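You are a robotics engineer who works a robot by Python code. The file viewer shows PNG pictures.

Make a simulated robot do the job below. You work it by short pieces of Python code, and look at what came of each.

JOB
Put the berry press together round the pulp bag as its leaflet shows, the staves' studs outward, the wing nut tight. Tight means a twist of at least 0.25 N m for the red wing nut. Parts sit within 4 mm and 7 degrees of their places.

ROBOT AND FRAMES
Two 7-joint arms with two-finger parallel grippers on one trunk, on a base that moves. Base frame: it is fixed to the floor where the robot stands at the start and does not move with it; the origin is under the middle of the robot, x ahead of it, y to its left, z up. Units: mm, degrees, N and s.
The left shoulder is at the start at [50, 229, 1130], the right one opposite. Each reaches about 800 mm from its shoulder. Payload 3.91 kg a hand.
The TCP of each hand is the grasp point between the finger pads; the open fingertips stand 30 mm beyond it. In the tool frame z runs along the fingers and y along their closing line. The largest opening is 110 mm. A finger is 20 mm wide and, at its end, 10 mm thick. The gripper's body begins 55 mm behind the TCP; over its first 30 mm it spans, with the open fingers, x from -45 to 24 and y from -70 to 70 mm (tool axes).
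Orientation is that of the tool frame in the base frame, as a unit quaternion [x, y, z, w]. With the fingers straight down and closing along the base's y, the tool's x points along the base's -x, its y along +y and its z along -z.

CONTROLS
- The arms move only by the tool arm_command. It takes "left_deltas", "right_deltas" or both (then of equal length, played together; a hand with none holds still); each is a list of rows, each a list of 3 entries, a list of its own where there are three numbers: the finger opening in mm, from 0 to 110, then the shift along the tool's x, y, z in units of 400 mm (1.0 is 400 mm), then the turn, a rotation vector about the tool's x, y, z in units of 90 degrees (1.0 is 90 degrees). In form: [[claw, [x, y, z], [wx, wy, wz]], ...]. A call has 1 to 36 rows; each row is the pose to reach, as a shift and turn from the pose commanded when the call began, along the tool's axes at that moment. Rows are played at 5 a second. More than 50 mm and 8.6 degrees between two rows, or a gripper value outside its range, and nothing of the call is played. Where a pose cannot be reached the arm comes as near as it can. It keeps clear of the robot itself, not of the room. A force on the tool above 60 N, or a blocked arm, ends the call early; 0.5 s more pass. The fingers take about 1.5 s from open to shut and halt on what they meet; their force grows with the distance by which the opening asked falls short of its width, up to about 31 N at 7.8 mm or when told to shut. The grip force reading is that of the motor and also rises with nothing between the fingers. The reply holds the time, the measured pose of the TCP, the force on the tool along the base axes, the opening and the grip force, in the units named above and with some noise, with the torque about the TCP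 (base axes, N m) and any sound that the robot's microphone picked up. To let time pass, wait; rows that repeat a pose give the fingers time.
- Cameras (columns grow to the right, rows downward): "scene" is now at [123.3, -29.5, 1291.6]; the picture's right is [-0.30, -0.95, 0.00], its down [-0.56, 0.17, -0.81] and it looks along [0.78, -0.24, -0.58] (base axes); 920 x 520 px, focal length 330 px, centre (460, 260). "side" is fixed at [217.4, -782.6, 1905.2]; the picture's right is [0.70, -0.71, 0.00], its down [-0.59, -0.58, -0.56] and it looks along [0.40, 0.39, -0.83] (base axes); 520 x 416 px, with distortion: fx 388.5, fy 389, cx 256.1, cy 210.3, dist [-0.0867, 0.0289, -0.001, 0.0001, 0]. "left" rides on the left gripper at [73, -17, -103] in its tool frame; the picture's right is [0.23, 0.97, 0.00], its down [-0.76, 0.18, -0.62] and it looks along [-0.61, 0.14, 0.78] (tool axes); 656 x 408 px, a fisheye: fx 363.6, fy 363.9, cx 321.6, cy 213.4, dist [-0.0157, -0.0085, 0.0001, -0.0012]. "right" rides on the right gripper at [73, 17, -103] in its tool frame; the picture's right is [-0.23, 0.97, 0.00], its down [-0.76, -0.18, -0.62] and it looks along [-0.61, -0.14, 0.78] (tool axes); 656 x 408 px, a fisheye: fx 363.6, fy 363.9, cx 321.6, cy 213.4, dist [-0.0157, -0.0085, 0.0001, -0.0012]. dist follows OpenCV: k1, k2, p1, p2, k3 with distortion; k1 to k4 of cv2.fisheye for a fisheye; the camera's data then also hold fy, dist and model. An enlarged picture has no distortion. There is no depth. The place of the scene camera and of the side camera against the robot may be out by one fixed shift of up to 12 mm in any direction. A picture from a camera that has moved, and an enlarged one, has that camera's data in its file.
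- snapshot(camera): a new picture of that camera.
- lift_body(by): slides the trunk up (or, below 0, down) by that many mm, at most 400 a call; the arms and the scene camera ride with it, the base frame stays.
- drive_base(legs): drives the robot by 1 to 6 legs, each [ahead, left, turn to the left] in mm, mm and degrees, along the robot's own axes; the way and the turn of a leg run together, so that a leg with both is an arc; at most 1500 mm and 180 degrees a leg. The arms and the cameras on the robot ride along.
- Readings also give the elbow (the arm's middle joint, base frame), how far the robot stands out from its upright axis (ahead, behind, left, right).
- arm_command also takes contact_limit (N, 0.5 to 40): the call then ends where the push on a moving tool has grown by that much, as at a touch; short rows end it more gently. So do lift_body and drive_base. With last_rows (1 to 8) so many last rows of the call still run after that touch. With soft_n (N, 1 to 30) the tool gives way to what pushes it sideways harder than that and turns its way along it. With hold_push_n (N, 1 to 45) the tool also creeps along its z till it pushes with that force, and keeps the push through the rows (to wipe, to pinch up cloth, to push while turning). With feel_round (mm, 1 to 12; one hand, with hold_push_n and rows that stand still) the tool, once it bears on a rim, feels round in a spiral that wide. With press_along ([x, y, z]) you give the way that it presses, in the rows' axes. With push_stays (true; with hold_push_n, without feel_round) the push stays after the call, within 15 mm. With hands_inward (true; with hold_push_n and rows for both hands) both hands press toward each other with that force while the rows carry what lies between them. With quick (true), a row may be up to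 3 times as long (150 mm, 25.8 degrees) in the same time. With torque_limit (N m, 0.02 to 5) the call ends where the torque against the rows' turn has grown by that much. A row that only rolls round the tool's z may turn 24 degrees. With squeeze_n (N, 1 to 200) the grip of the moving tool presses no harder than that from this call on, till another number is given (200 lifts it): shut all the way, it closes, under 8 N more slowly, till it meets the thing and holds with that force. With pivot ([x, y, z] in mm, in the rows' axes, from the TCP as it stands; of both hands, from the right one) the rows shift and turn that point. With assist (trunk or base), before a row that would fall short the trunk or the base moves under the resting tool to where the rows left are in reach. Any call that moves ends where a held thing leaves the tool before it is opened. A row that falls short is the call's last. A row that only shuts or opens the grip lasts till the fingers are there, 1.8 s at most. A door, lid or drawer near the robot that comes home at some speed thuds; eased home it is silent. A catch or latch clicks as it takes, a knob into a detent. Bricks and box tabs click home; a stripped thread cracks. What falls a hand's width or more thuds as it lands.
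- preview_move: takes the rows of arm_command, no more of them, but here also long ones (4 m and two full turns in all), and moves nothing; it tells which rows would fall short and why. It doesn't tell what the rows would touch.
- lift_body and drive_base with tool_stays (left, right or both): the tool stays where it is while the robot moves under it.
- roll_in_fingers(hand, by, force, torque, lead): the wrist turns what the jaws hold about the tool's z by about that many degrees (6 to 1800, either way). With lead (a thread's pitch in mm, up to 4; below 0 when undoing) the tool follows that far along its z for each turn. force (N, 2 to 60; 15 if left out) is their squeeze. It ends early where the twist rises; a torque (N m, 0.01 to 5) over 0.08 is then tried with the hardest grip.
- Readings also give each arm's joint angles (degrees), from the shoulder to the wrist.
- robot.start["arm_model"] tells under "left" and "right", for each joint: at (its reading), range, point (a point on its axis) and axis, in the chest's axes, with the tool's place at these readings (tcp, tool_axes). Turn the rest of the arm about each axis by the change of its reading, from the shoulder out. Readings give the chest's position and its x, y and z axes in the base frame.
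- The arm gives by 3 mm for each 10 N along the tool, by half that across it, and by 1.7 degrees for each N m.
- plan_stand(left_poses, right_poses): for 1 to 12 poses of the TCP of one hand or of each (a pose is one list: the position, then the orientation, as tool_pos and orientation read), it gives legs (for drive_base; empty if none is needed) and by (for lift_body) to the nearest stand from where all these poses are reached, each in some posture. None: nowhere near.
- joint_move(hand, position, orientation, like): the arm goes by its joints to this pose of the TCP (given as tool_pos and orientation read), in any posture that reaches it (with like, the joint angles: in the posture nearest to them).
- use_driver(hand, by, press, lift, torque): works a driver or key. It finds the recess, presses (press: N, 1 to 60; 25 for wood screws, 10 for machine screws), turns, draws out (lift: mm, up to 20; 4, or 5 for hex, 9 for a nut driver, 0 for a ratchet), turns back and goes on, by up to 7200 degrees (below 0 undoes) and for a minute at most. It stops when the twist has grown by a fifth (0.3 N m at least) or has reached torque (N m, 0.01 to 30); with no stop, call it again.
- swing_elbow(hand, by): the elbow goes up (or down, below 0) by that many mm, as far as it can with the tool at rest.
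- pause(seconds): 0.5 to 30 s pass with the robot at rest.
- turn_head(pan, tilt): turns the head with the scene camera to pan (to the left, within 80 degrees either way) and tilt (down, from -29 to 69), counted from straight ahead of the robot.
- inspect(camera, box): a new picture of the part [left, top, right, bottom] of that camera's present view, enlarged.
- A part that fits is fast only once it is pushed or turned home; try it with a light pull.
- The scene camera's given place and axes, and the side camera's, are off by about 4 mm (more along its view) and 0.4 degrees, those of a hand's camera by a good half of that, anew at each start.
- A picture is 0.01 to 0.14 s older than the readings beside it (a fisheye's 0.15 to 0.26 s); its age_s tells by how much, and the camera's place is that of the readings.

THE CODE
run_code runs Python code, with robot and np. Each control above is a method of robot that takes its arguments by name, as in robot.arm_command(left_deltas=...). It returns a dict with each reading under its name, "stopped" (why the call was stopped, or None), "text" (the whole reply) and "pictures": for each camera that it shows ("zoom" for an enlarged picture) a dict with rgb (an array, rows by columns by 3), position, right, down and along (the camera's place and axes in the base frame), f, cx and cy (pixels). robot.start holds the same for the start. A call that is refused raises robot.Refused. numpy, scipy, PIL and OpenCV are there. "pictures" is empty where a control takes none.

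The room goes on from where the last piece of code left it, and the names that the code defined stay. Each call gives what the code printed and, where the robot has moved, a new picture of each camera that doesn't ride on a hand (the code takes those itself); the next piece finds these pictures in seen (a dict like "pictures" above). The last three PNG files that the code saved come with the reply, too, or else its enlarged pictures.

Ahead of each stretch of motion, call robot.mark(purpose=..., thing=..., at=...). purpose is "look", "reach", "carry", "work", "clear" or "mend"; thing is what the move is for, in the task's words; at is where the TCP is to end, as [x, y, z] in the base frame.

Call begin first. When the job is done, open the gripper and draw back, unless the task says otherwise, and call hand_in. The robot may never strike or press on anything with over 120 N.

Request:
begin()

```text
The code runs in /workdir/runs/start0.
time: 0.0
left_tool_pos: [478.3, 33.4, 1106.6]
left_orientation: [0.0, 1.0, 0.001, 0.0]
left_force: [-0.4, -0.3, -0.2]
left_moment: [-0.02, 0.02, -0.02]
left_finger_gap: 109.8
left_grip_force: 0.0
left_joint angles: [105.8, 14.8, -81.9, 77.6, -77.2, 104.9, -114.3]
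left_elbow: [342.7, 288.0, 1216.1]
right_tool_pos: [356.3, -322.5, 1151.1]
right_orientation: [0.0, 1.0, 0.0, 0.0]
right_force: [0.1, 0.0, -0.1]
right_moment: [0.03, 0.0, -0.02]
right_finger_gap: 110.1
right_grip_force: 0.0
right_joint angles: [-8.4, 127.4, 28.1, 109.6, -49.7, 91.5, -147.5]
right_elbow: [94.5, -468.5, 1321.6]
trunk travel left (down, up): [-350.0, 153.0]
robot x, y, heading: [-2.6, 1.2, 0.0]
stands out: [524.0, 295.0, 353.0, 544.0]
chest position: [0.0, -0.1, 1129.7]
chest axes: [[1.0, 0.0, 0.0], [0.0, 1.0, 0.0], [0.0, 0.0, 1.0]]
head pan, tilt: [-17.4, 35.6]
at 0 s; pictures: scene, side
```

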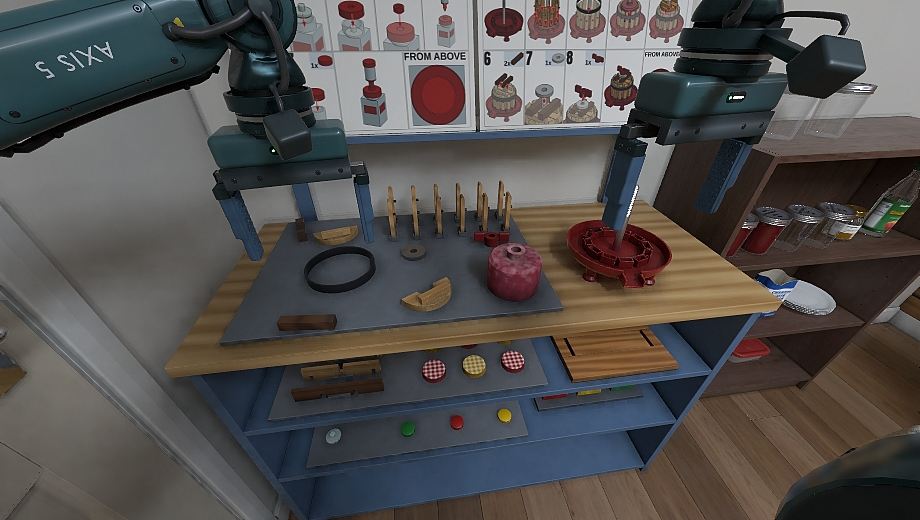

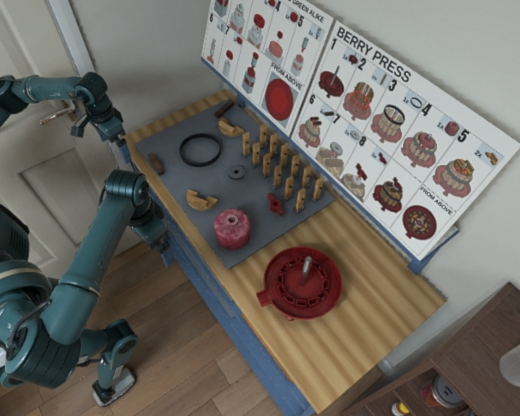

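```python
import numpy as np, cv2
from PIL import Image
def save(p,name):
    Image.fromarray(p['rgb']).save(name)
r=robot.inspect(camera='side',box=[290,10,520,270]); z=r['pictures']['zoom']; save(z,'a.png'); print({k:v for k,v in z.items() if k!='rgb'}, z['rgb'].shape)
r=robot.inspect(camera='scene',box=[470,0,700,135]); z=r['pictures']['zoom']; save(z,'b.png'); print({k:v for k,v in z.items() if k!='rgb'}, z['rgb'].shape)
r=robot.inspect(camera='scene',box=[260,160,700,350]); z=r['pictures']['zoom']; save(z,'c.png')
print(robot.start.keys())
print(robot.start['arm_model'])
```

```text
{'position': array([ 217.4, -782.6, 1905.2]), 'right': array([ 0.7008, -0.7134,  0.    ]), 'down': array([-0.5894, -0.579 , -0.5633]), 'along': array([ 0.4018,  0.3947, -0.8263]), 'f': 595.4, 'cx': 87.9, 'cy': 321.9, 'age_s': 0.057} (417, 520, 3)
{'position': array([ 123.3,  -29.5, 1291.6]), 'right': array([-0.2993, -0.9542,  0.    ]), 'down': array([-0.5554,  0.1742, -0.8131]), 'along': array([ 0.7759, -0.2433, -0.5821]), 'f': 1271.7, 'cx': -21.5, 'cy': 1001.5, 'age_s': 0.047} (520, 920, 3)
dict_keys(['stopped', 'text', 'time', 'left_tool_pos', 'left_orientation', 'left_force', 'left_moment', 'left_finger_gap', 'left_grip_force', 'left_joint angles', 'left_elbow', 'right_tool_pos', 'right_orientation', 'right_force', 'right_moment', 'right_finger_gap', 'right_grip_force', 'right_joint angles', 'right_elbow', 'trunk travel left (down, up)', 'robot x, y, heading', 'stands out', 'chest position', 'chest axes', 'head pan, tilt', 'pictures', 'arm_model'])
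{'left': {'at': [105.8, 14.76, -81.86, 77.64, -77.23, 104.87, -114.33], 'range': [[-66.0, 170.0], [-23.0, 147.0], [-147.0, 147.0], [2.0, 144.0], [-164.0, 164.0], [-115.0, 115.0], [-172.0, 172.0]], 'point': [[50.0, 164.6, 0.0], [50.0, 229.0, 0.0], [136.5, 252.7, 24.5], [342.5, 288.8, 85.7], [398.1, 213.4, 114.6], [479.4, 33.8, 167.0], [479.4, 33.8, 112.0]], 'axis': [[0.0, -1.0, 0.0], [-0.2723, 0.0, 0.9622], [-0.9305, -0.2548, -0.2633], [0.3043, -0.137, -0.9427], [-0.3986, 0.8805, -0.2566], [0.911, 0.4123, -0.0003], [0.0003, 0.0, 1.0]], 'slides': [False, False, False, False, False, False, False], 'tcp': [479.3, 33.8, -23.0], 'tool_axes': [[-1.0, -0.0003, 0.0003], [-0.0003, 1.0, 0.0], [-0.0003, 0.0, -1.0]]}, 'right': {'at': [-8.37, 127.39, 28.1, 109.63, -49.66, 91.47, -147.54], 'range': [[-66.0, 170.0], [-23.0, 147.0], [-147.0, 147.0], [2.0, 144.0], [-164.0, 164.0], [-115.0, 115.0], [-172.0, 172.0]], 'point': [[50.0, -164.6, 0.0], [50.0, -229.0, 0.0], [58.2, -302.9, 55.9], [95.9, -469.6, 191.1], [184.8, -431.2, 206.5], [356.9, -321.8, 211.8], [357.0, -321.7, 156.8]], 'axis': [[0.0, -1.0, 0.0], [-0.9893, 0.0, 0.1456], [0.0884, -0.7945, 0.6007], [-0.3639, 0.5357, 0.762], [0.8437, 0.5363, 0.026], [-0.5364, 0.8439, 0.0], [0.0003, 0.0002, -1.0]], 'slides': [False, False, False, False, False, False, False], 'tcp': [357.0, -321.7, 21.8], 'tool_axes': [[-1.0, 0.0003, -0.0003], [0.0003, 1.0, 0.0002], [0.0003, 0.0002, -1.0]]}}
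at 0 s; pictures: a.png, b.png, c.png
```

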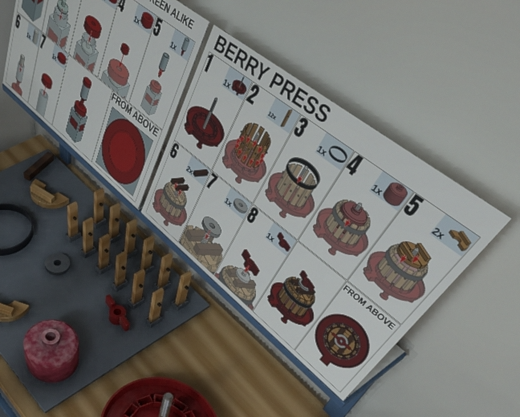

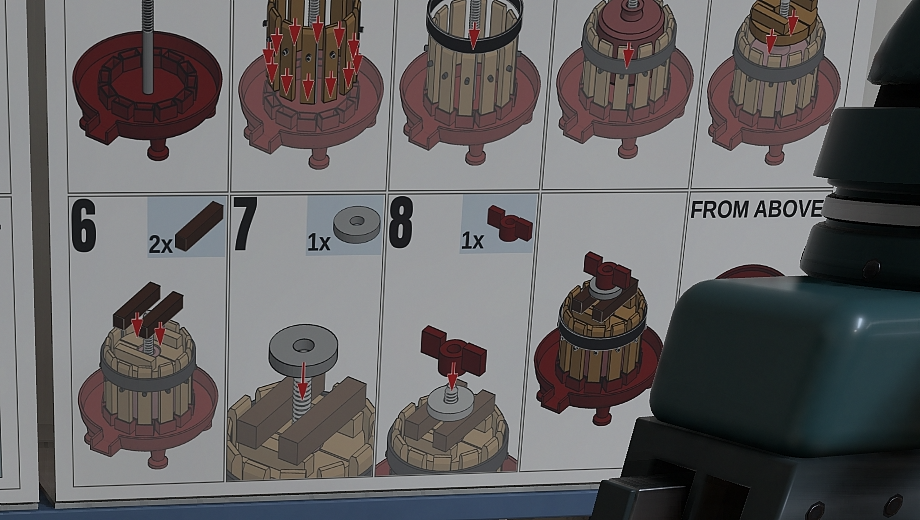

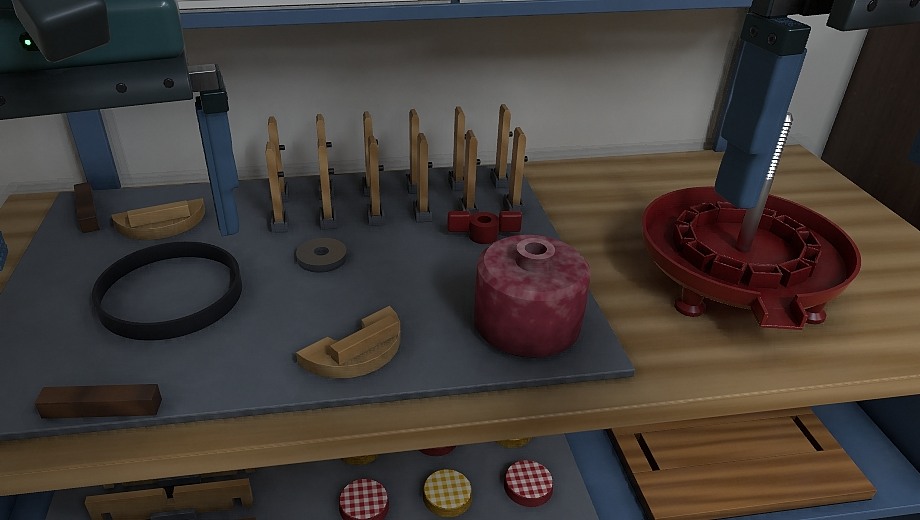

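```python
def zoom(cam,box,name):
    r=robot.inspect(camera=cam,box=box); z=r['pictures']['zoom']; save(z,name); return z
z=zoom('side',[310,40,410,130],'a.png')
z=zoom('side',[395,105,500,200],'b.png')
z=zoom('side',[360,165,460,250],'c.png')
```

```text
at 0 s; pictures: a.png, b.png, c.png
```

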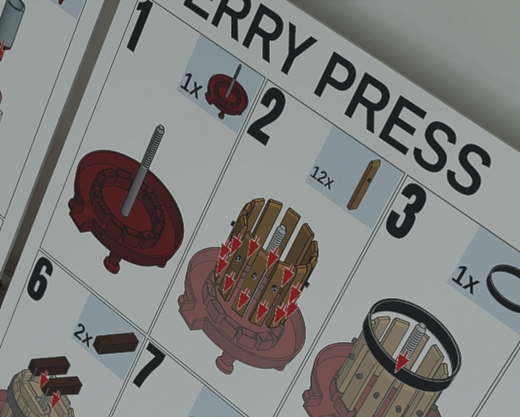

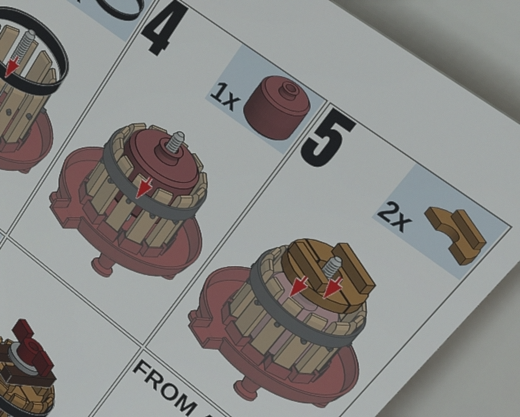

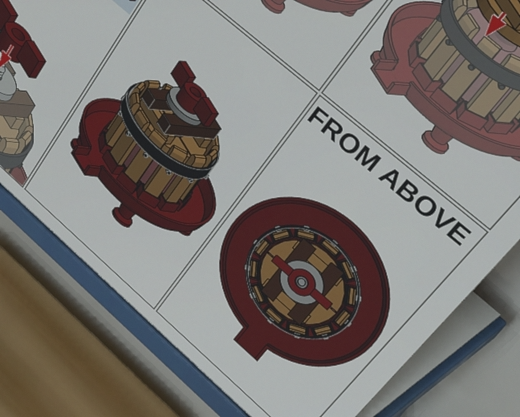

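```python
z=zoom('scene',[480,0,600,68],'a.png')
z=zoom('scene',[580,0,700,68],'b.png')
z=zoom('scene',[480,55,650,135],'c.png')
```

```text
at 0 s; pictures: a.png, b.png, c.png
```

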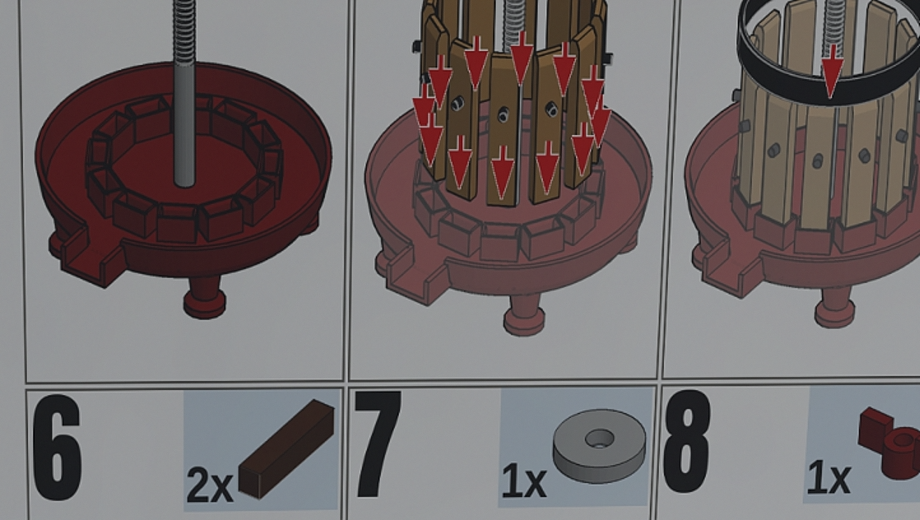

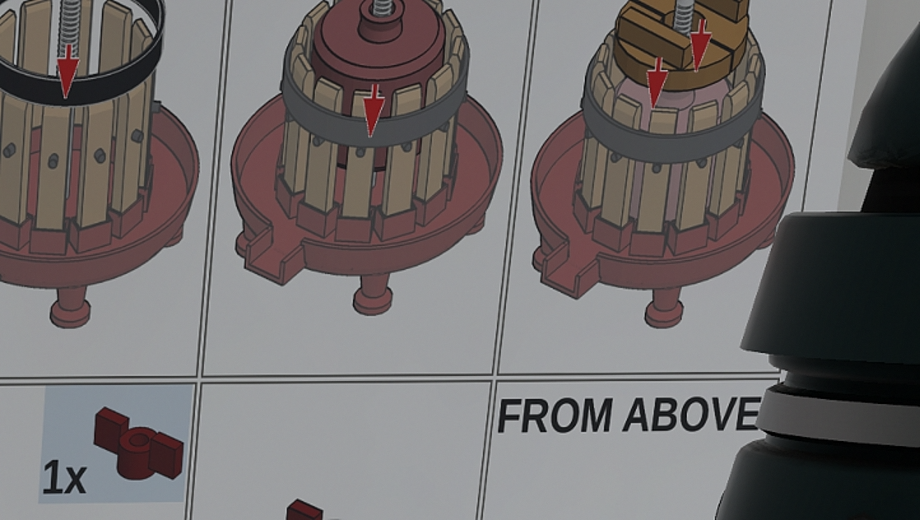

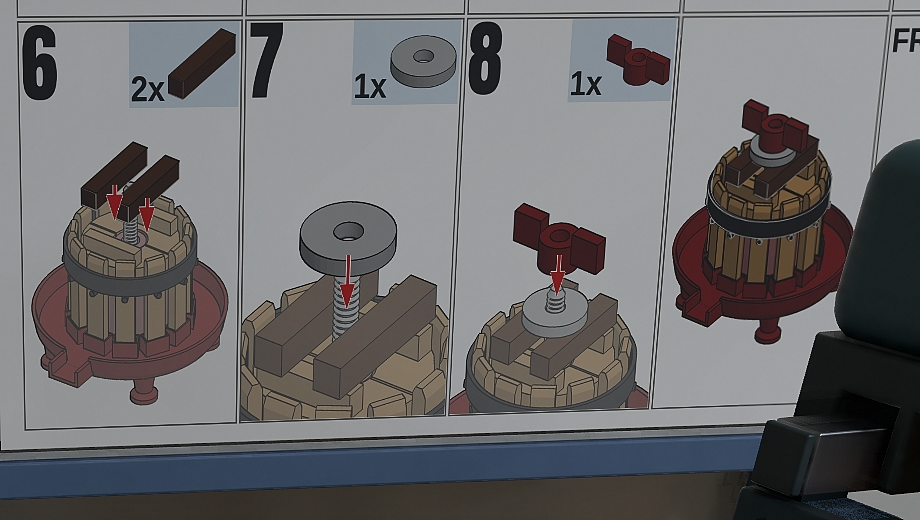

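```python
z=zoom('side',[390,195,450,250],'a.png')
z=zoom('side',[225,115,335,220],'b.png')
z=zoom('side',[245,235,355,330],'c.png')
```

```text
at 0 s; pictures: a.png, b.png, c.png
```

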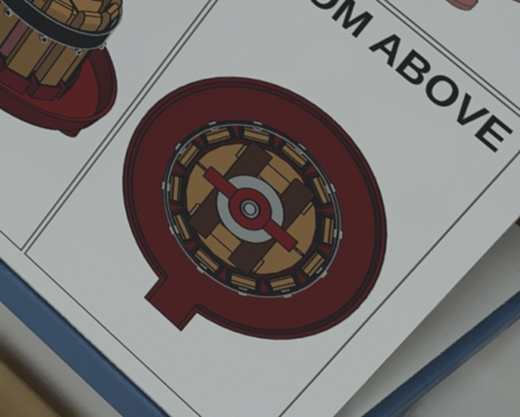

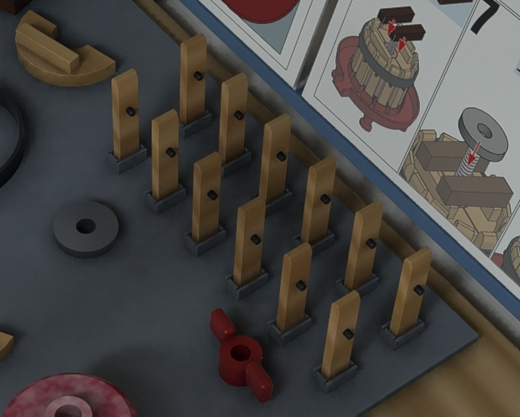

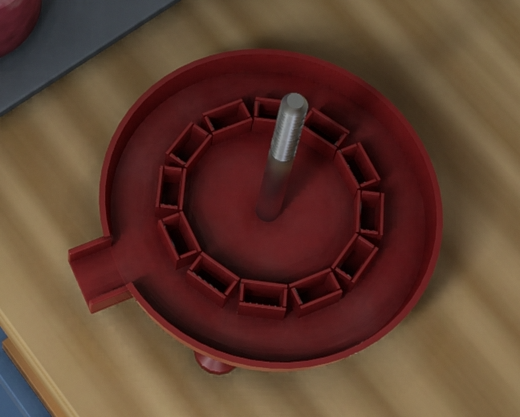

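```python
z=zoom('scene',[375,170,530,258],'a.png')
z=zoom('scene',[530,180,720,295],'b.png')
z=zoom('scene',[260,205,470,340],'c.png')
```

```text
at 0 s; pictures: a.png, b.png, c.png
```

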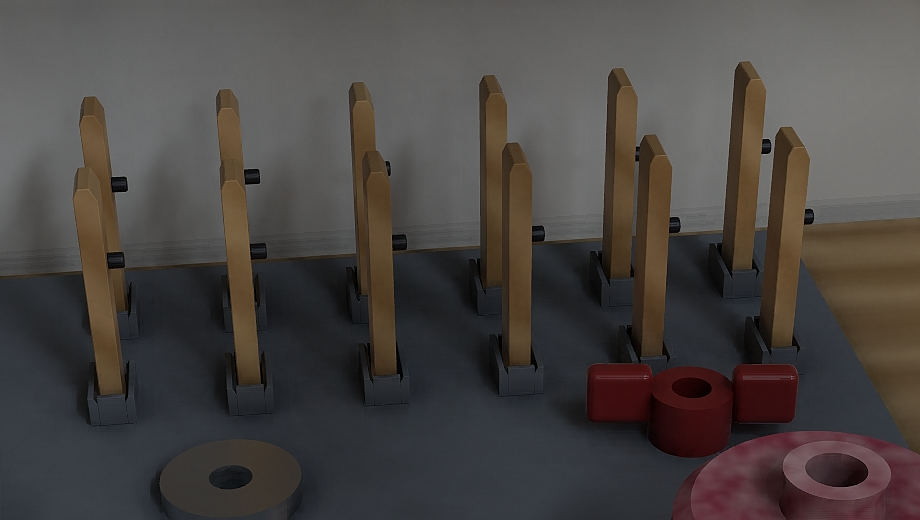

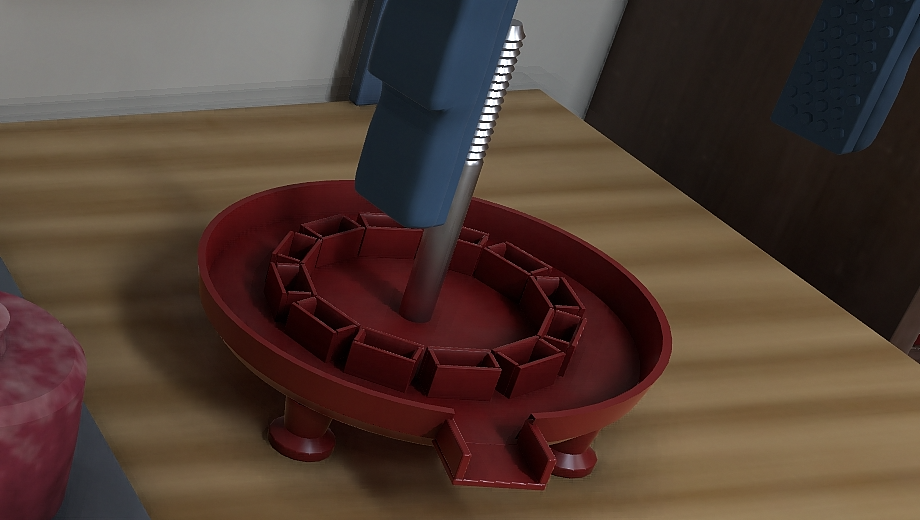

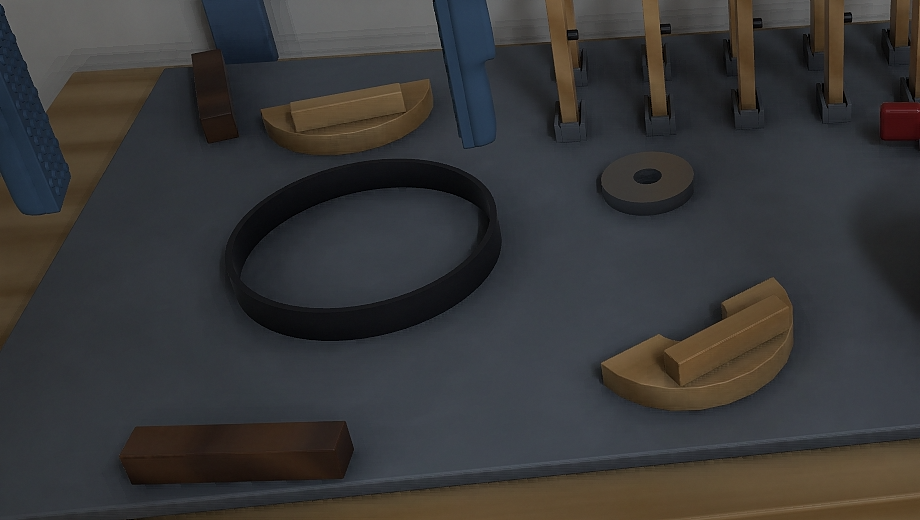

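```python
from scipy.spatial.transform import Rotation as Rot
from scipy.optimize import least_squares
def snap(cam,name=None):
    r=robot.snapshot(camera=cam); p=r['pictures'][cam]
    if name: save(p,name)
    return p
def ray(p,u,v):
    f=p['f']; fy=p.get('fy',f)
    x=(u-p['cx'])/f; y=(v-p['cy'])/fy
    if p.get('dist') is not None and len(p['dist'])>0:
        K=np.array([[f,0,p['cx']],[0,fy,p['cy']],[0,0,1.]])
        pt=np.array([[[u,v]]],float)
        if len(p['dist'])==4: x,y=cv2.fisheye.undistortPoints(pt,K,np.array(p['dist'],float))[0,0]
        else: x,y=cv2.undistortPoints(pt,K,np.array(p['dist'],float))[0,0]
    d=np.array(p['right'])*x+np.array(p['down'])*y+np.array(p['along'])
    return np.array(p['position'],float), d/np.linalg.norm(d)
def proj(p,P):
    P=np.atleast_2d(np.array(P,float))-np.array(p['position'])
    M=np.array([p['right'],p['down'],p['along']],float)
    Q=P@np.linalg.inv(M)
    f=p['f']; fy=p.get('fy',f)
    if p.get('dist') is not None and len(p['dist'])>0:
        K=np.array([[f,0,p['cx']],[0,fy,p['cy']],[0,0,1.]])
        if len(p['dist'])==4: return cv2.fisheye.projectPoints(Q.reshape(-1,1,3),np.zeros(3),np.zeros(3),K,np.array(p['dist'],float))[0].reshape(-1,2)
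        return cv2.projectPoints(Q.reshape(-1,1,3),np.zeros(3),np.zeros(3),K,np.array(p['dist'],float))[0].reshape(-1,2)
    return np.c_[p['cx']+f*Q[:,0]/Q[:,2], p['cy']+fy*Q[:,1]/Q[:,2]]
def onz(p,u,v,z):
    o,d=ray(p,u,v); return o+d*(z-o[2])/d[2]
def tri(*obs):
    A=np.zeros((3,3));b=np.zeros(3);rs=[]
    for p,u,v in obs:
        o,d=ray(p,u,v); M=np.eye(3)-np.outer(d,d); A+=M;b+=M@o; rs.append((o,M))
    X=np.linalg.solve(A,b)
    return X,[round(float(np.linalg.norm(M@(X-o))),1) for o,M in rs]
np.set_printoptions(precision=1,suppress=True)
pl0=snap('left','a.png'); pr0=snap('right','b.png')
print({k:v for k,v in pl0.items() if k!='rgb'})
sc_st=zoom('scene',[375,170,530,258],'t.png'); sd_st=zoom('side',[225,115,335,220],'t.png')
sc_b=zoom('scene',[530,180,720,295],'t.png'); sd_b=zoom('side',[245,235,355,330],'t.png')
sc_p=zoom('scene',[260,205,470,340],'t.png')
import os; os.remove('t.png')
sd_p=zoom('side',[135,85,265,220],'c.png')
print('rod top',tri((sc_b,517,22),(sd_b,294,101)))
print('washer top',tri((sc_st,230,477),(sd_st,86,226)))
print('nut top',tri((sc_st,692,388),(sd_st,241,353)))
print('stave f1',tri((sc_st,85,172),(sd_st,125,73)))
print('stave f6',tri((sc_st,790,134),(sd_st,345,296)))
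print('stave b1',tri((sc_st,91,100),(sd_st,193,37)))
print('stave b6',tri((sc_st,747,66),(sd_st,416,252)))
print('bag top',tri((sc_st,836,470),(sd_st,69,412)))
```

```text
{'position': array([ 406.5,   16.9, 1210.3]), 'right': array([-0.2,  1. ,  0. ]), 'down': array([0.8, 0.2, 0.6]), 'along': array([ 0.6,  0.1, -0.8]), 'f': 363.6, 'cx': 321.6, 'cy': 213.4, 'fy': 363.9, 'dist': array([-0., -0.,  0., -0.]), 'model': 'fisheye', 'age_s': 0.234}
rod top (array([ 627. , -563.5, 1026.6]), [5.6, 5.6])
washer top (array([ 795.2, -117.3,  847.1]), [6.4, 6.4])
nut top (array([ 782.8, -315.8,  860.6]), [6.1, 6.1])
stave f1 (array([883. , -82.2, 948.9]), [6.4, 6.4])
stave f6 (array([ 832.6, -375.8,  947.5]), [5.8, 5.8])
stave b1 (array([956. , -94.2, 949.4]), [6.7, 6.7])
stave b6 (array([ 905.9, -387.5,  947.9]), [5.5, 5.5])
bag top (array([ 611.5, -293.6,  933.2]), [7.0, 7.0])
at 0 s; pictures: a.png, b.png, c.png
```

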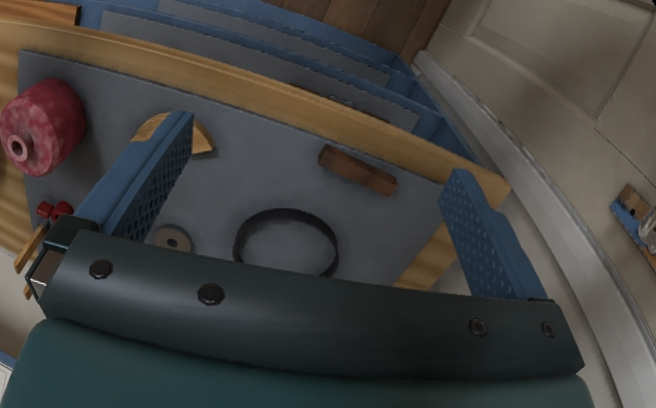

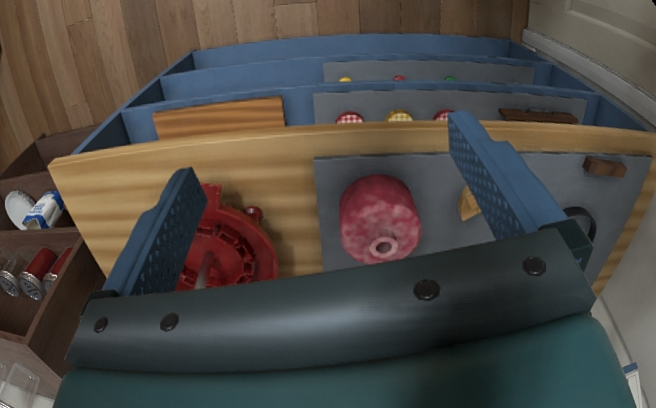

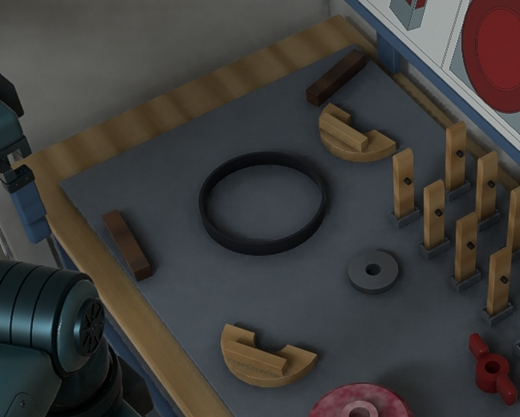

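```python
sc0=robot.start['pictures']['scene']; sd0=robot.start['pictures']['side']
print('mat front right',tri((sc0,563,309),(sd0,228,269)))
print('bench front right',tri((sc0,781,302),(sd0,374,414)))
print('bench front left',tri((sc0,166,369),(sd0,127,135)))
print('bench back right',tri((sc0,643,202),(sd0,446,302)))
for u,v in [(166,369),(470,334),(781,302),(643,202),(264,224)]: print(onz(sc0,u,v,835))
print('floor', onz(sc0,645,470,0), onz(sc0,300,519,0))
z=zoom('side',[40,280,300,416],'a.png')
z=zoom('scene',[150,300,800,520],'b.png')
def qdown(yaw,tilt=0):
    # yaw: direction (deg) of "forward" (-tool x); tilt leans fingers forward
    R=Rot.from_euler('z',yaw,degrees=True)*Rot.from_quat([0,1,0,0])*Rot.from_euler('y',-tilt,degrees=True)
    return R
print(qdown(0,20).as_matrix())
for P in [[956,-94,950],[906,-387,950]]:
    print(robot.plan_stand(right_poses=[P+list(qdown(-10).as_quat()),[627,-563,1050]+list(qdown(-10).as_quat())]))
```

```text
mat front right (array([ 520. , -364.1,  834.3]), [5.3, 5.3])
bench front right (array([ 487.2, -933. ,  756.4]), [37.1, 37.1])
bench front left (array([657.1, 387. , 772.8]), [9.7, 9.7])
bench back right (array([ 900.6, -901.8,  815.7]), [7.2, 7.2])
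[584.5 326.9 835. ]
[ 507.  -168.8  835. ]
[ 399.2 -794.6  835. ]
[ 858.8 -863.9  835. ]
[1061.7  251.9  835. ]
floor [ 422.9 -813.4    0. ] [637.1 347.1   0. ]
[[-0.9  0.   0.3]
 [ 0.   1.   0. ]
 [-0.3  0.  -0.9]]
{'stopped': None, 'text': 'legs: [[225.0, -75.0, 0.0], [0.0, 0.0, 60.0]]\nby: 0.0', 'legs': [[225.0, -75.0, 0.0], [0.0, 0.0, 60.0]], 'by': 0.0, 'pictures': {}}
{'stopped': None, 'text': 'legs: [[225.0, -75.0, 0.0], [0.0, 0.0, 30.0]]\nby: 0.0', 'legs': [[225.0, -75.0, 0.0], [0.0, 0.0, 30.0]], 'by': 0.0, 'pictures': {}}
at 0 s; pictures: scene, side, a.png, b.png
```

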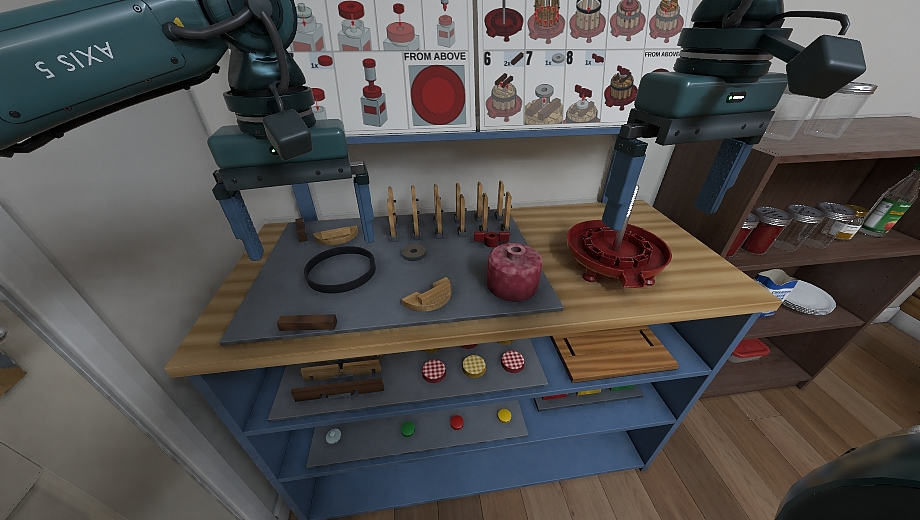

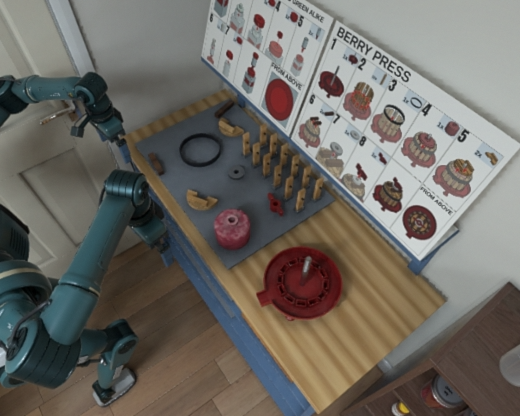

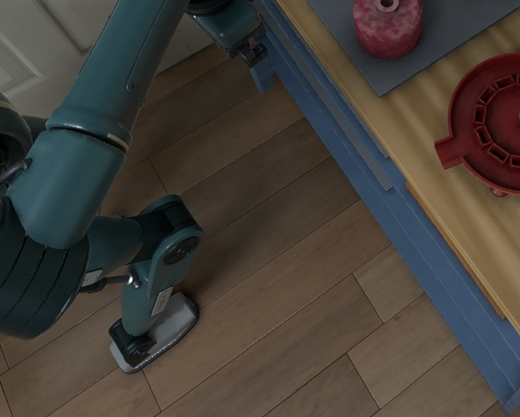

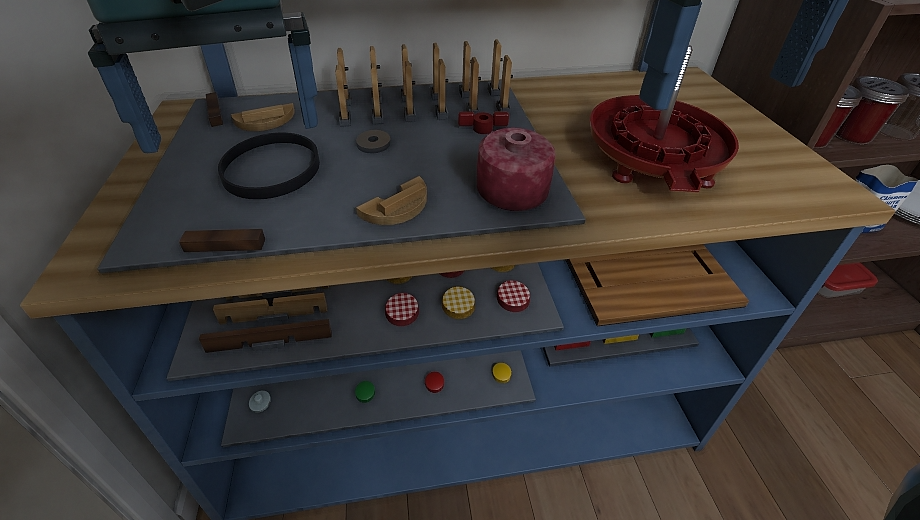

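```python
zz=z
sdk=zoom('side',[40,280,300,416],'a.png')
print('foot',onz(sdk,190,300,10),onz(sdk,125,368,10))
for h in (350,400,450,500,550): print('knee',h,onz(sdk,195,225,h))
sdl=zoom('side',[190,0,520,290],'b.png')
scl=zoom('scene',[280,0,720,240],'c.png')
```

```text
foot [  78.5 -103.    10. ] [-110.2 -118.3   10. ]
knee 350 [ 195.8 -111.   350. ]
knee 400 [ 196.5 -132.6  400. ]
knee 450 [ 197.2 -154.2  450. ]
knee 500 [ 197.9 -175.8  500. ]
knee 550 [ 198.6 -197.4  550. ]
at 0 s; pictures: a.png, b.png, c.png
```

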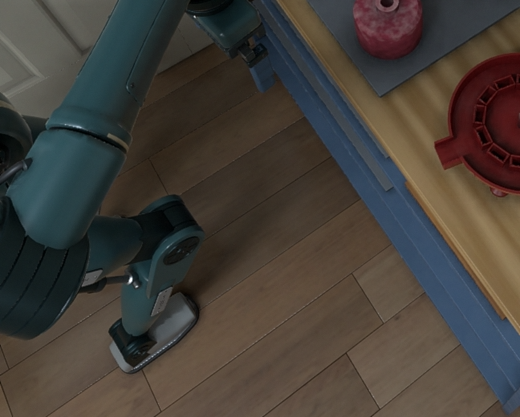

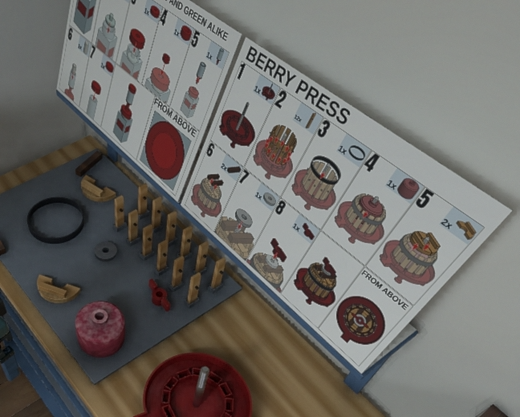

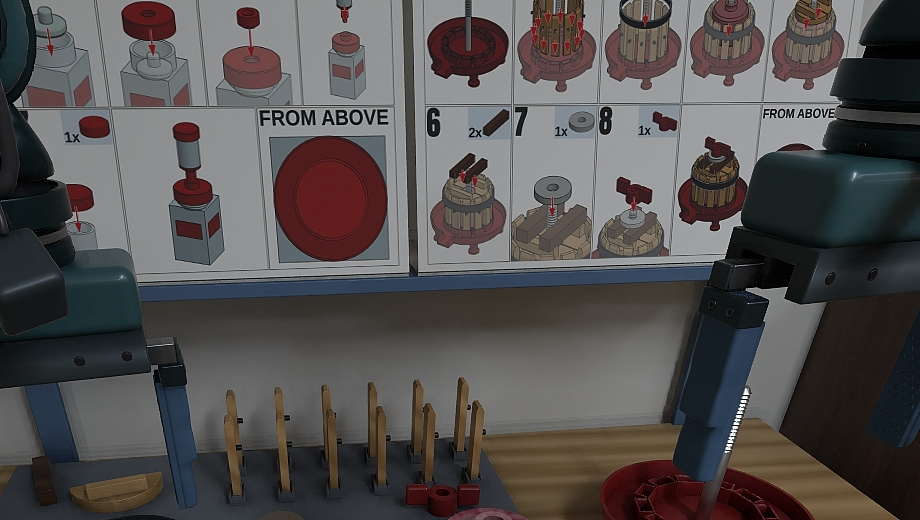

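```python
BA=-9.6
eb=np.array([np.cos(np.radians(BA)),np.sin(np.radians(BA)),0]); el=np.array([-eb[1],eb[0],0])
def bench(P): P=np.array(P); return np.array([P@eb,P@el,P[2]])
for nm,a,b in [('leaf bl',(418,273),(184,207)),('leaf2 br',(409,274),(178,203)),('six',(433,121),(202,153)),('eight',(606,120),(266,208)),('red circle',(330,199),(165,151)),('step1 base',(468,52),(236,131))]:
    X,e=tri((scl,*a),(sdl,*b)); print(nm,X,bench(X),e)
for P in [[883,-82.2,948.9],[832.6,-375.8,947.5],[956,-94.2,949.4],[905.9,-387.5,947.9],[627,-563.5,1026.6],[584.5,326.9,835],[399.2,-794.6,835],[858.8,-863.9,835],[422.9,-813.4,0],[637.1,347.1,0],[611.5,-293.6,933.2],[782.8,-315.8,860.6],[795.2,-117.3,847.1]]: print(bench(P))
for nm,a,b in [('blockA',(240,438),(129,240)),('blockB',(211,88),(335,72)),('board1',(348,98),(342,124)),('board2',(726,326),(258,358)),('hoop',(364,238),(264,198))]:
    X,e=tri((sc_p,*a),(sd_p,*b)); print(nm,X,bench(X),e)
```

```text
leaf bl [ 856.8 -304.7 1096. ] [ 895.6 -157.5 1096. ] [3.1, 3.1]
leaf2 br [ 853.  -291.5 1098.4] [ 889.6 -145.1 1098.4] [5.0, 5.0]
six [ 873.1 -320.9 1236.5] [ 914.4 -170.8 1236.5] [3.8, 3.8]
eight [ 838.4 -493.5 1237.4] [ 908.9 -346.8 1237.4] [6.0, 6.0]
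red circle [ 889.9 -216.4 1169.3] [ 913.6  -65.  1169.3] [4.6, 4.6]
step1 base [ 903.3 -366.4 1293. ] [ 951.8 -210.7 1293. ] [4.8, 4.8]
[884.3  66.2 948.9]
[ 883.6 -231.7  947.5]
[958.3  66.6 949.4]
[ 957.8 -231.   947.9]
[ 712.2 -451.  1026.6]
[521.8 419.8 835. ]
[ 526.1 -716.9  835. ]
[ 990.8 -708.6  835. ]
[ 552.6 -731.5    0. ]
[570.3 448.5   0. ]
[ 651.9 -187.5  933.2]
[ 824.5 -180.8  860.6]
[803.6  17.  847.1]
blockA [622.  112.8 854.5] [594.4 215.  854.5] [7.0, 7.0]
blockB [989.8 154.1 852. ] [950.3 317.  852. ] [8.5, 8.5]
board1 [916.1  60.3 870. ] [893.3 212.3 870. ] [9.8, 9.8]
board2 [ 614.  -127.2  866.5] [626.6 -23.1 866.5] [3.4, 3.4]
hoop [779.2  54.8 849. ] [759.2 184.  849. ] [7.4, 7.4]
at 0 s; pictures: none, as the robot has not moved
```

```python
s1=zoom('side',[385,205,475,295],'a.png')
s2=zoom('side',[285,85,355,155],'b.png')
s3=zoom('scene',[440,45,590,150],'c.png')
```

```text
at 0 s; pictures: a.png, b.png, c.png
```

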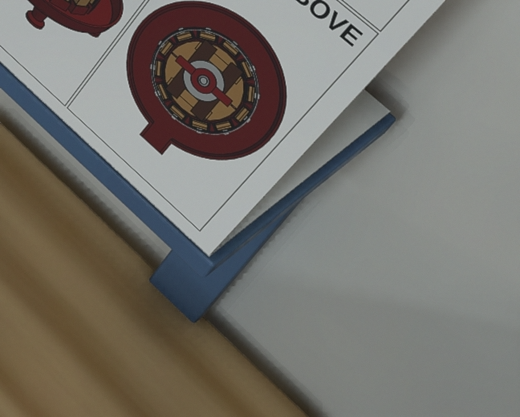

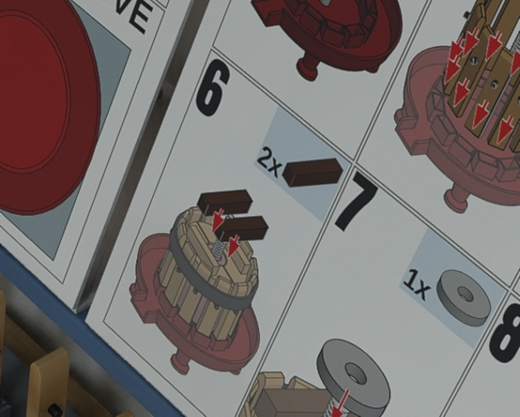

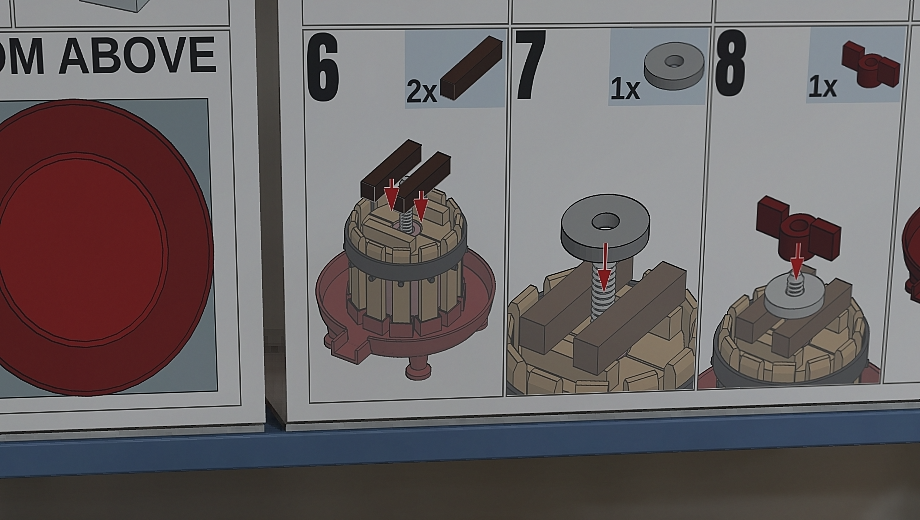

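```python
for nm,a,b in [('leaf bl',(287,423),(86,322)),('frame bl',(309,402),(103,323)),('cell6 tl',(302,30),(212,49)),('cell7 tl',(511,29),(354,166)),('washer7',(605,220),(354,368)),('washer icon',(674,61),(463,294)),('leaf2 frame br',(241,405),(65,283)),('leaf2 br',(265,424),(77,313))]:
    X,e=tri((s3,*a),(s2,*b)); print(nm,X,bench(X),e)
for nm,uv,zs in [('shelf front top right',(211,256),[1080,1090,1100]),('shelf back',(392,114),[1080,1090,1100,1150]),('post foot',(152,280),[835]),('post foot2',(197,321),[835])]:
    for h in zs: print(nm,bench(onz(s1,*uv,h)))
```

```text
leaf bl [ 850.9 -300.9 1100.1] [ 889.1 -154.7 1100.1] [5.7, 5.7]
frame bl [ 850.3 -311.4 1108.1] [ 890.4 -165.2 1108.1] [5.1, 5.1]
cell6 tl [ 897.2 -319.6 1248.4] [ 938.  -165.5 1248.4] [5.3, 5.3]
cell7 tl [ 881.4 -410.1 1247.9] [ 937.5 -257.4 1247.9] [5.3, 5.3]
washer7 [ 850.2 -449.3 1176.9] [ 913.2 -301.2 1176.9] [6.2, 6.2]
washer icon [ 864.1 -482.1 1235.5] [ 932.4 -331.2 1235.5] [5.2, 5.2]
leaf2 frame br [ 857.3 -280.8 1107.9] [ 892.1 -133.9 1107.9] [5.8, 5.8]
leaf2 br [ 854.1 -292.1 1098.9] [ 890.9 -145.5 1098.9] [4.9, 4.9]
shelf front top right [ 907.4 -629.7 1080. ]
shelf front top right [ 900.6 -631.  1090. ]
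shelf front top right [ 893.8 -632.3 1100. ]
shelf back [1056.1 -630.2 1080. ]
shelf back [1047.5 -631.5 1090. ]
shelf back [1038.9 -632.8 1100. ]
shelf back [ 995.8 -639.2 1150. ]
post foot [1028.2 -587.1  835. ]
post foot2 [1029.4 -624.9  835. ]
at 0 s; pictures: none, as the robot has not moved
```

```python
g1=zoom('side',[45,75,150,180],'a.png')
g2=zoom('scene',[560,0,920,230],'b.png')
g3=zoom('scene',[100,0,460,270],'c.png')
def overlay(p,segs,name,col=(255,255,0),scale=1,pts=None,crop=None):
    im=np.ascontiguousarray(p['rgb']).copy()
    if scale!=1: im=cv2.resize(im,None,fx=scale,fy=scale,interpolation=cv2.INTER_CUBIC)
    for s in segs:
        uv=(proj(p,s)+0.5)*scale-0.5
        cv2.polylines(im,[np.round(uv*16).astype(np.int32)],False,col,1,cv2.LINE_AA,4)
    if crop is not None: im=im[int(crop[1]*scale):int(crop[3]*scale),int(crop[0]*scale):int(crop[2]*scale)]
    Image.fromarray(im).save(name)
def circ(c,r,n=48):
    a=np.linspace(0,2*np.pi,n+1); return np.array(c)+np.c_[r*np.cos(a),r*np.sin(a),0*a]
tl=np.array(robot.start['left_tool_pos']); tr=np.array(robot.start['right_tool_pos'])
def boxsegs(t,x0,x1,y0,y1,h): return [t+np.array([[-x0,y0,h],[-x0,y1,h],[-x1,y1,h],[-x1,y0,h],[-x0,y0,h]])]
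segs=[]
for t in (tl,tr):
    segs+=boxsegs(t,-45,24,-70,70,55)+boxsegs(t,-45,45,-65,65,115)+[circ(t+[0,0,135],45),circ(t+[0,0,190],45)]
overlay(g1,segs[:4],'a.png',scale=2); overlay(g2,segs[4:],'b.png'); overlay(g3,segs[:4],'c.png')
```

```text
at 0 s; pictures: a.png, b.png, c.png
```

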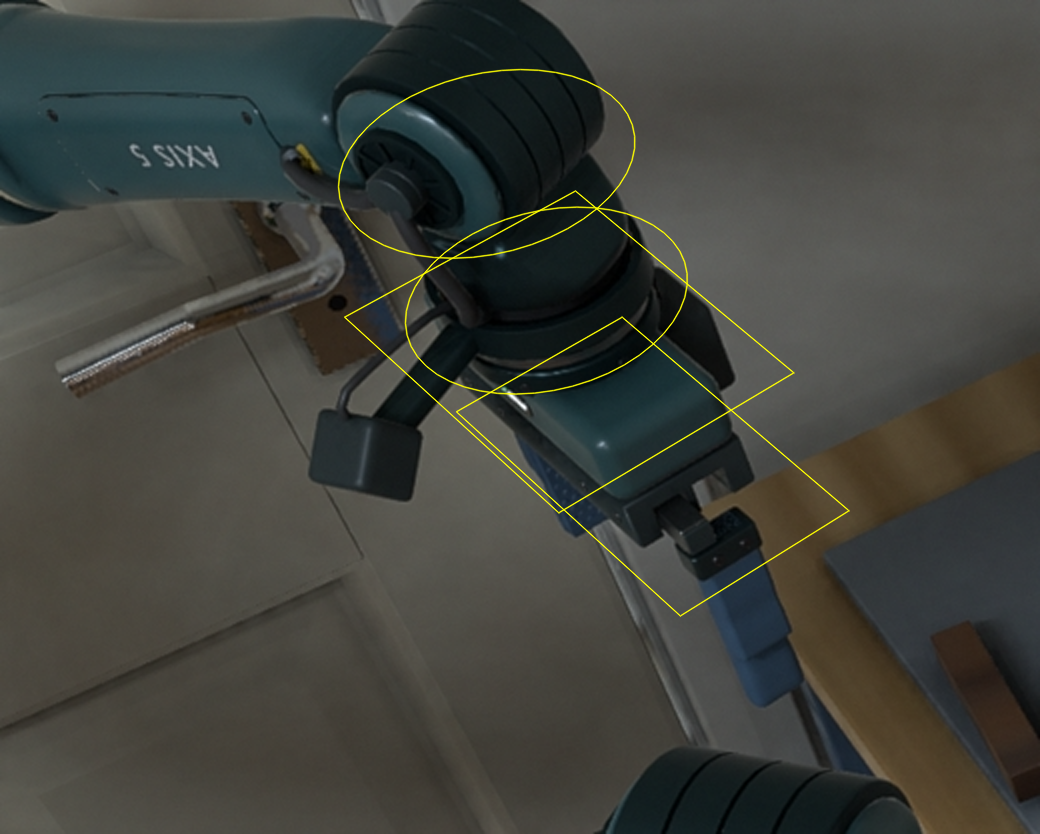

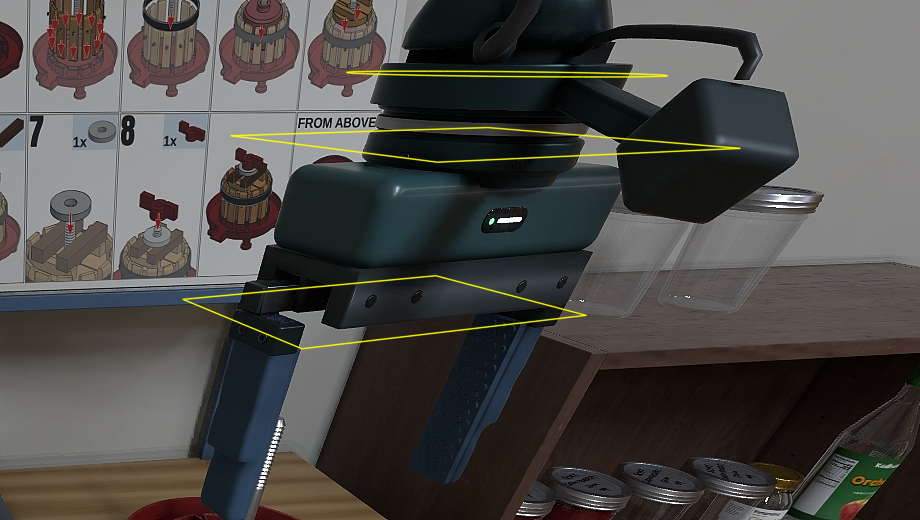

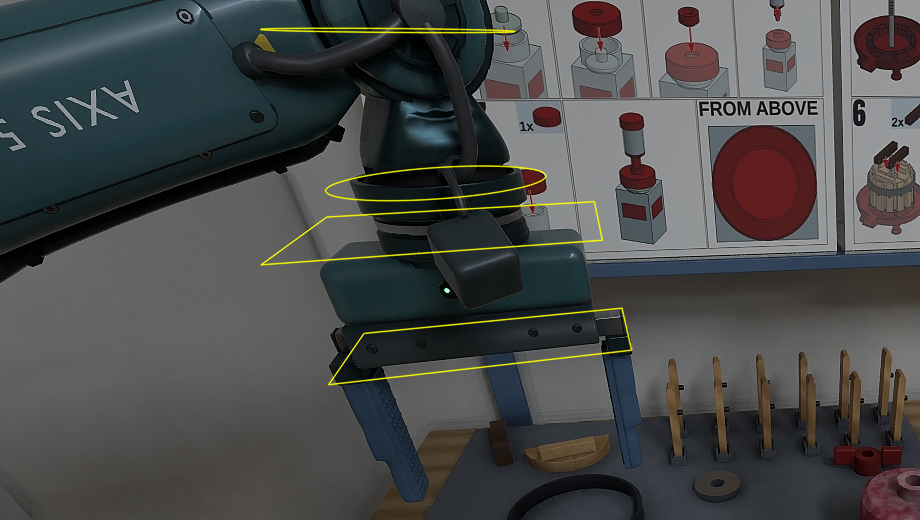

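```python
sdb2=zoom('side',[262,245,342,320],'a.png')
Image.fromarray(cv2.resize(sdb2['rgb'],None,fx=2,fy=2,interpolation=cv2.INTER_CUBIC)).save('a.png')
scb2=zoom('scene',[555,205,690,295],'b.png')
im=scb2['rgb'].astype(float); im=(255*(im/255)**0.6).astype(np.uint8); Image.fromarray(im).save('b.png')
im=cv2.resize(sdb2['rgb'],None,fx=2,fy=2,interpolation=cv2.INTER_CUBIC).astype(float); im=(255*(im/255)**0.6).astype(np.uint8); Image.fromarray(im).save('a.png')
```

```text
at 0 s; pictures: b.png, a.png
```

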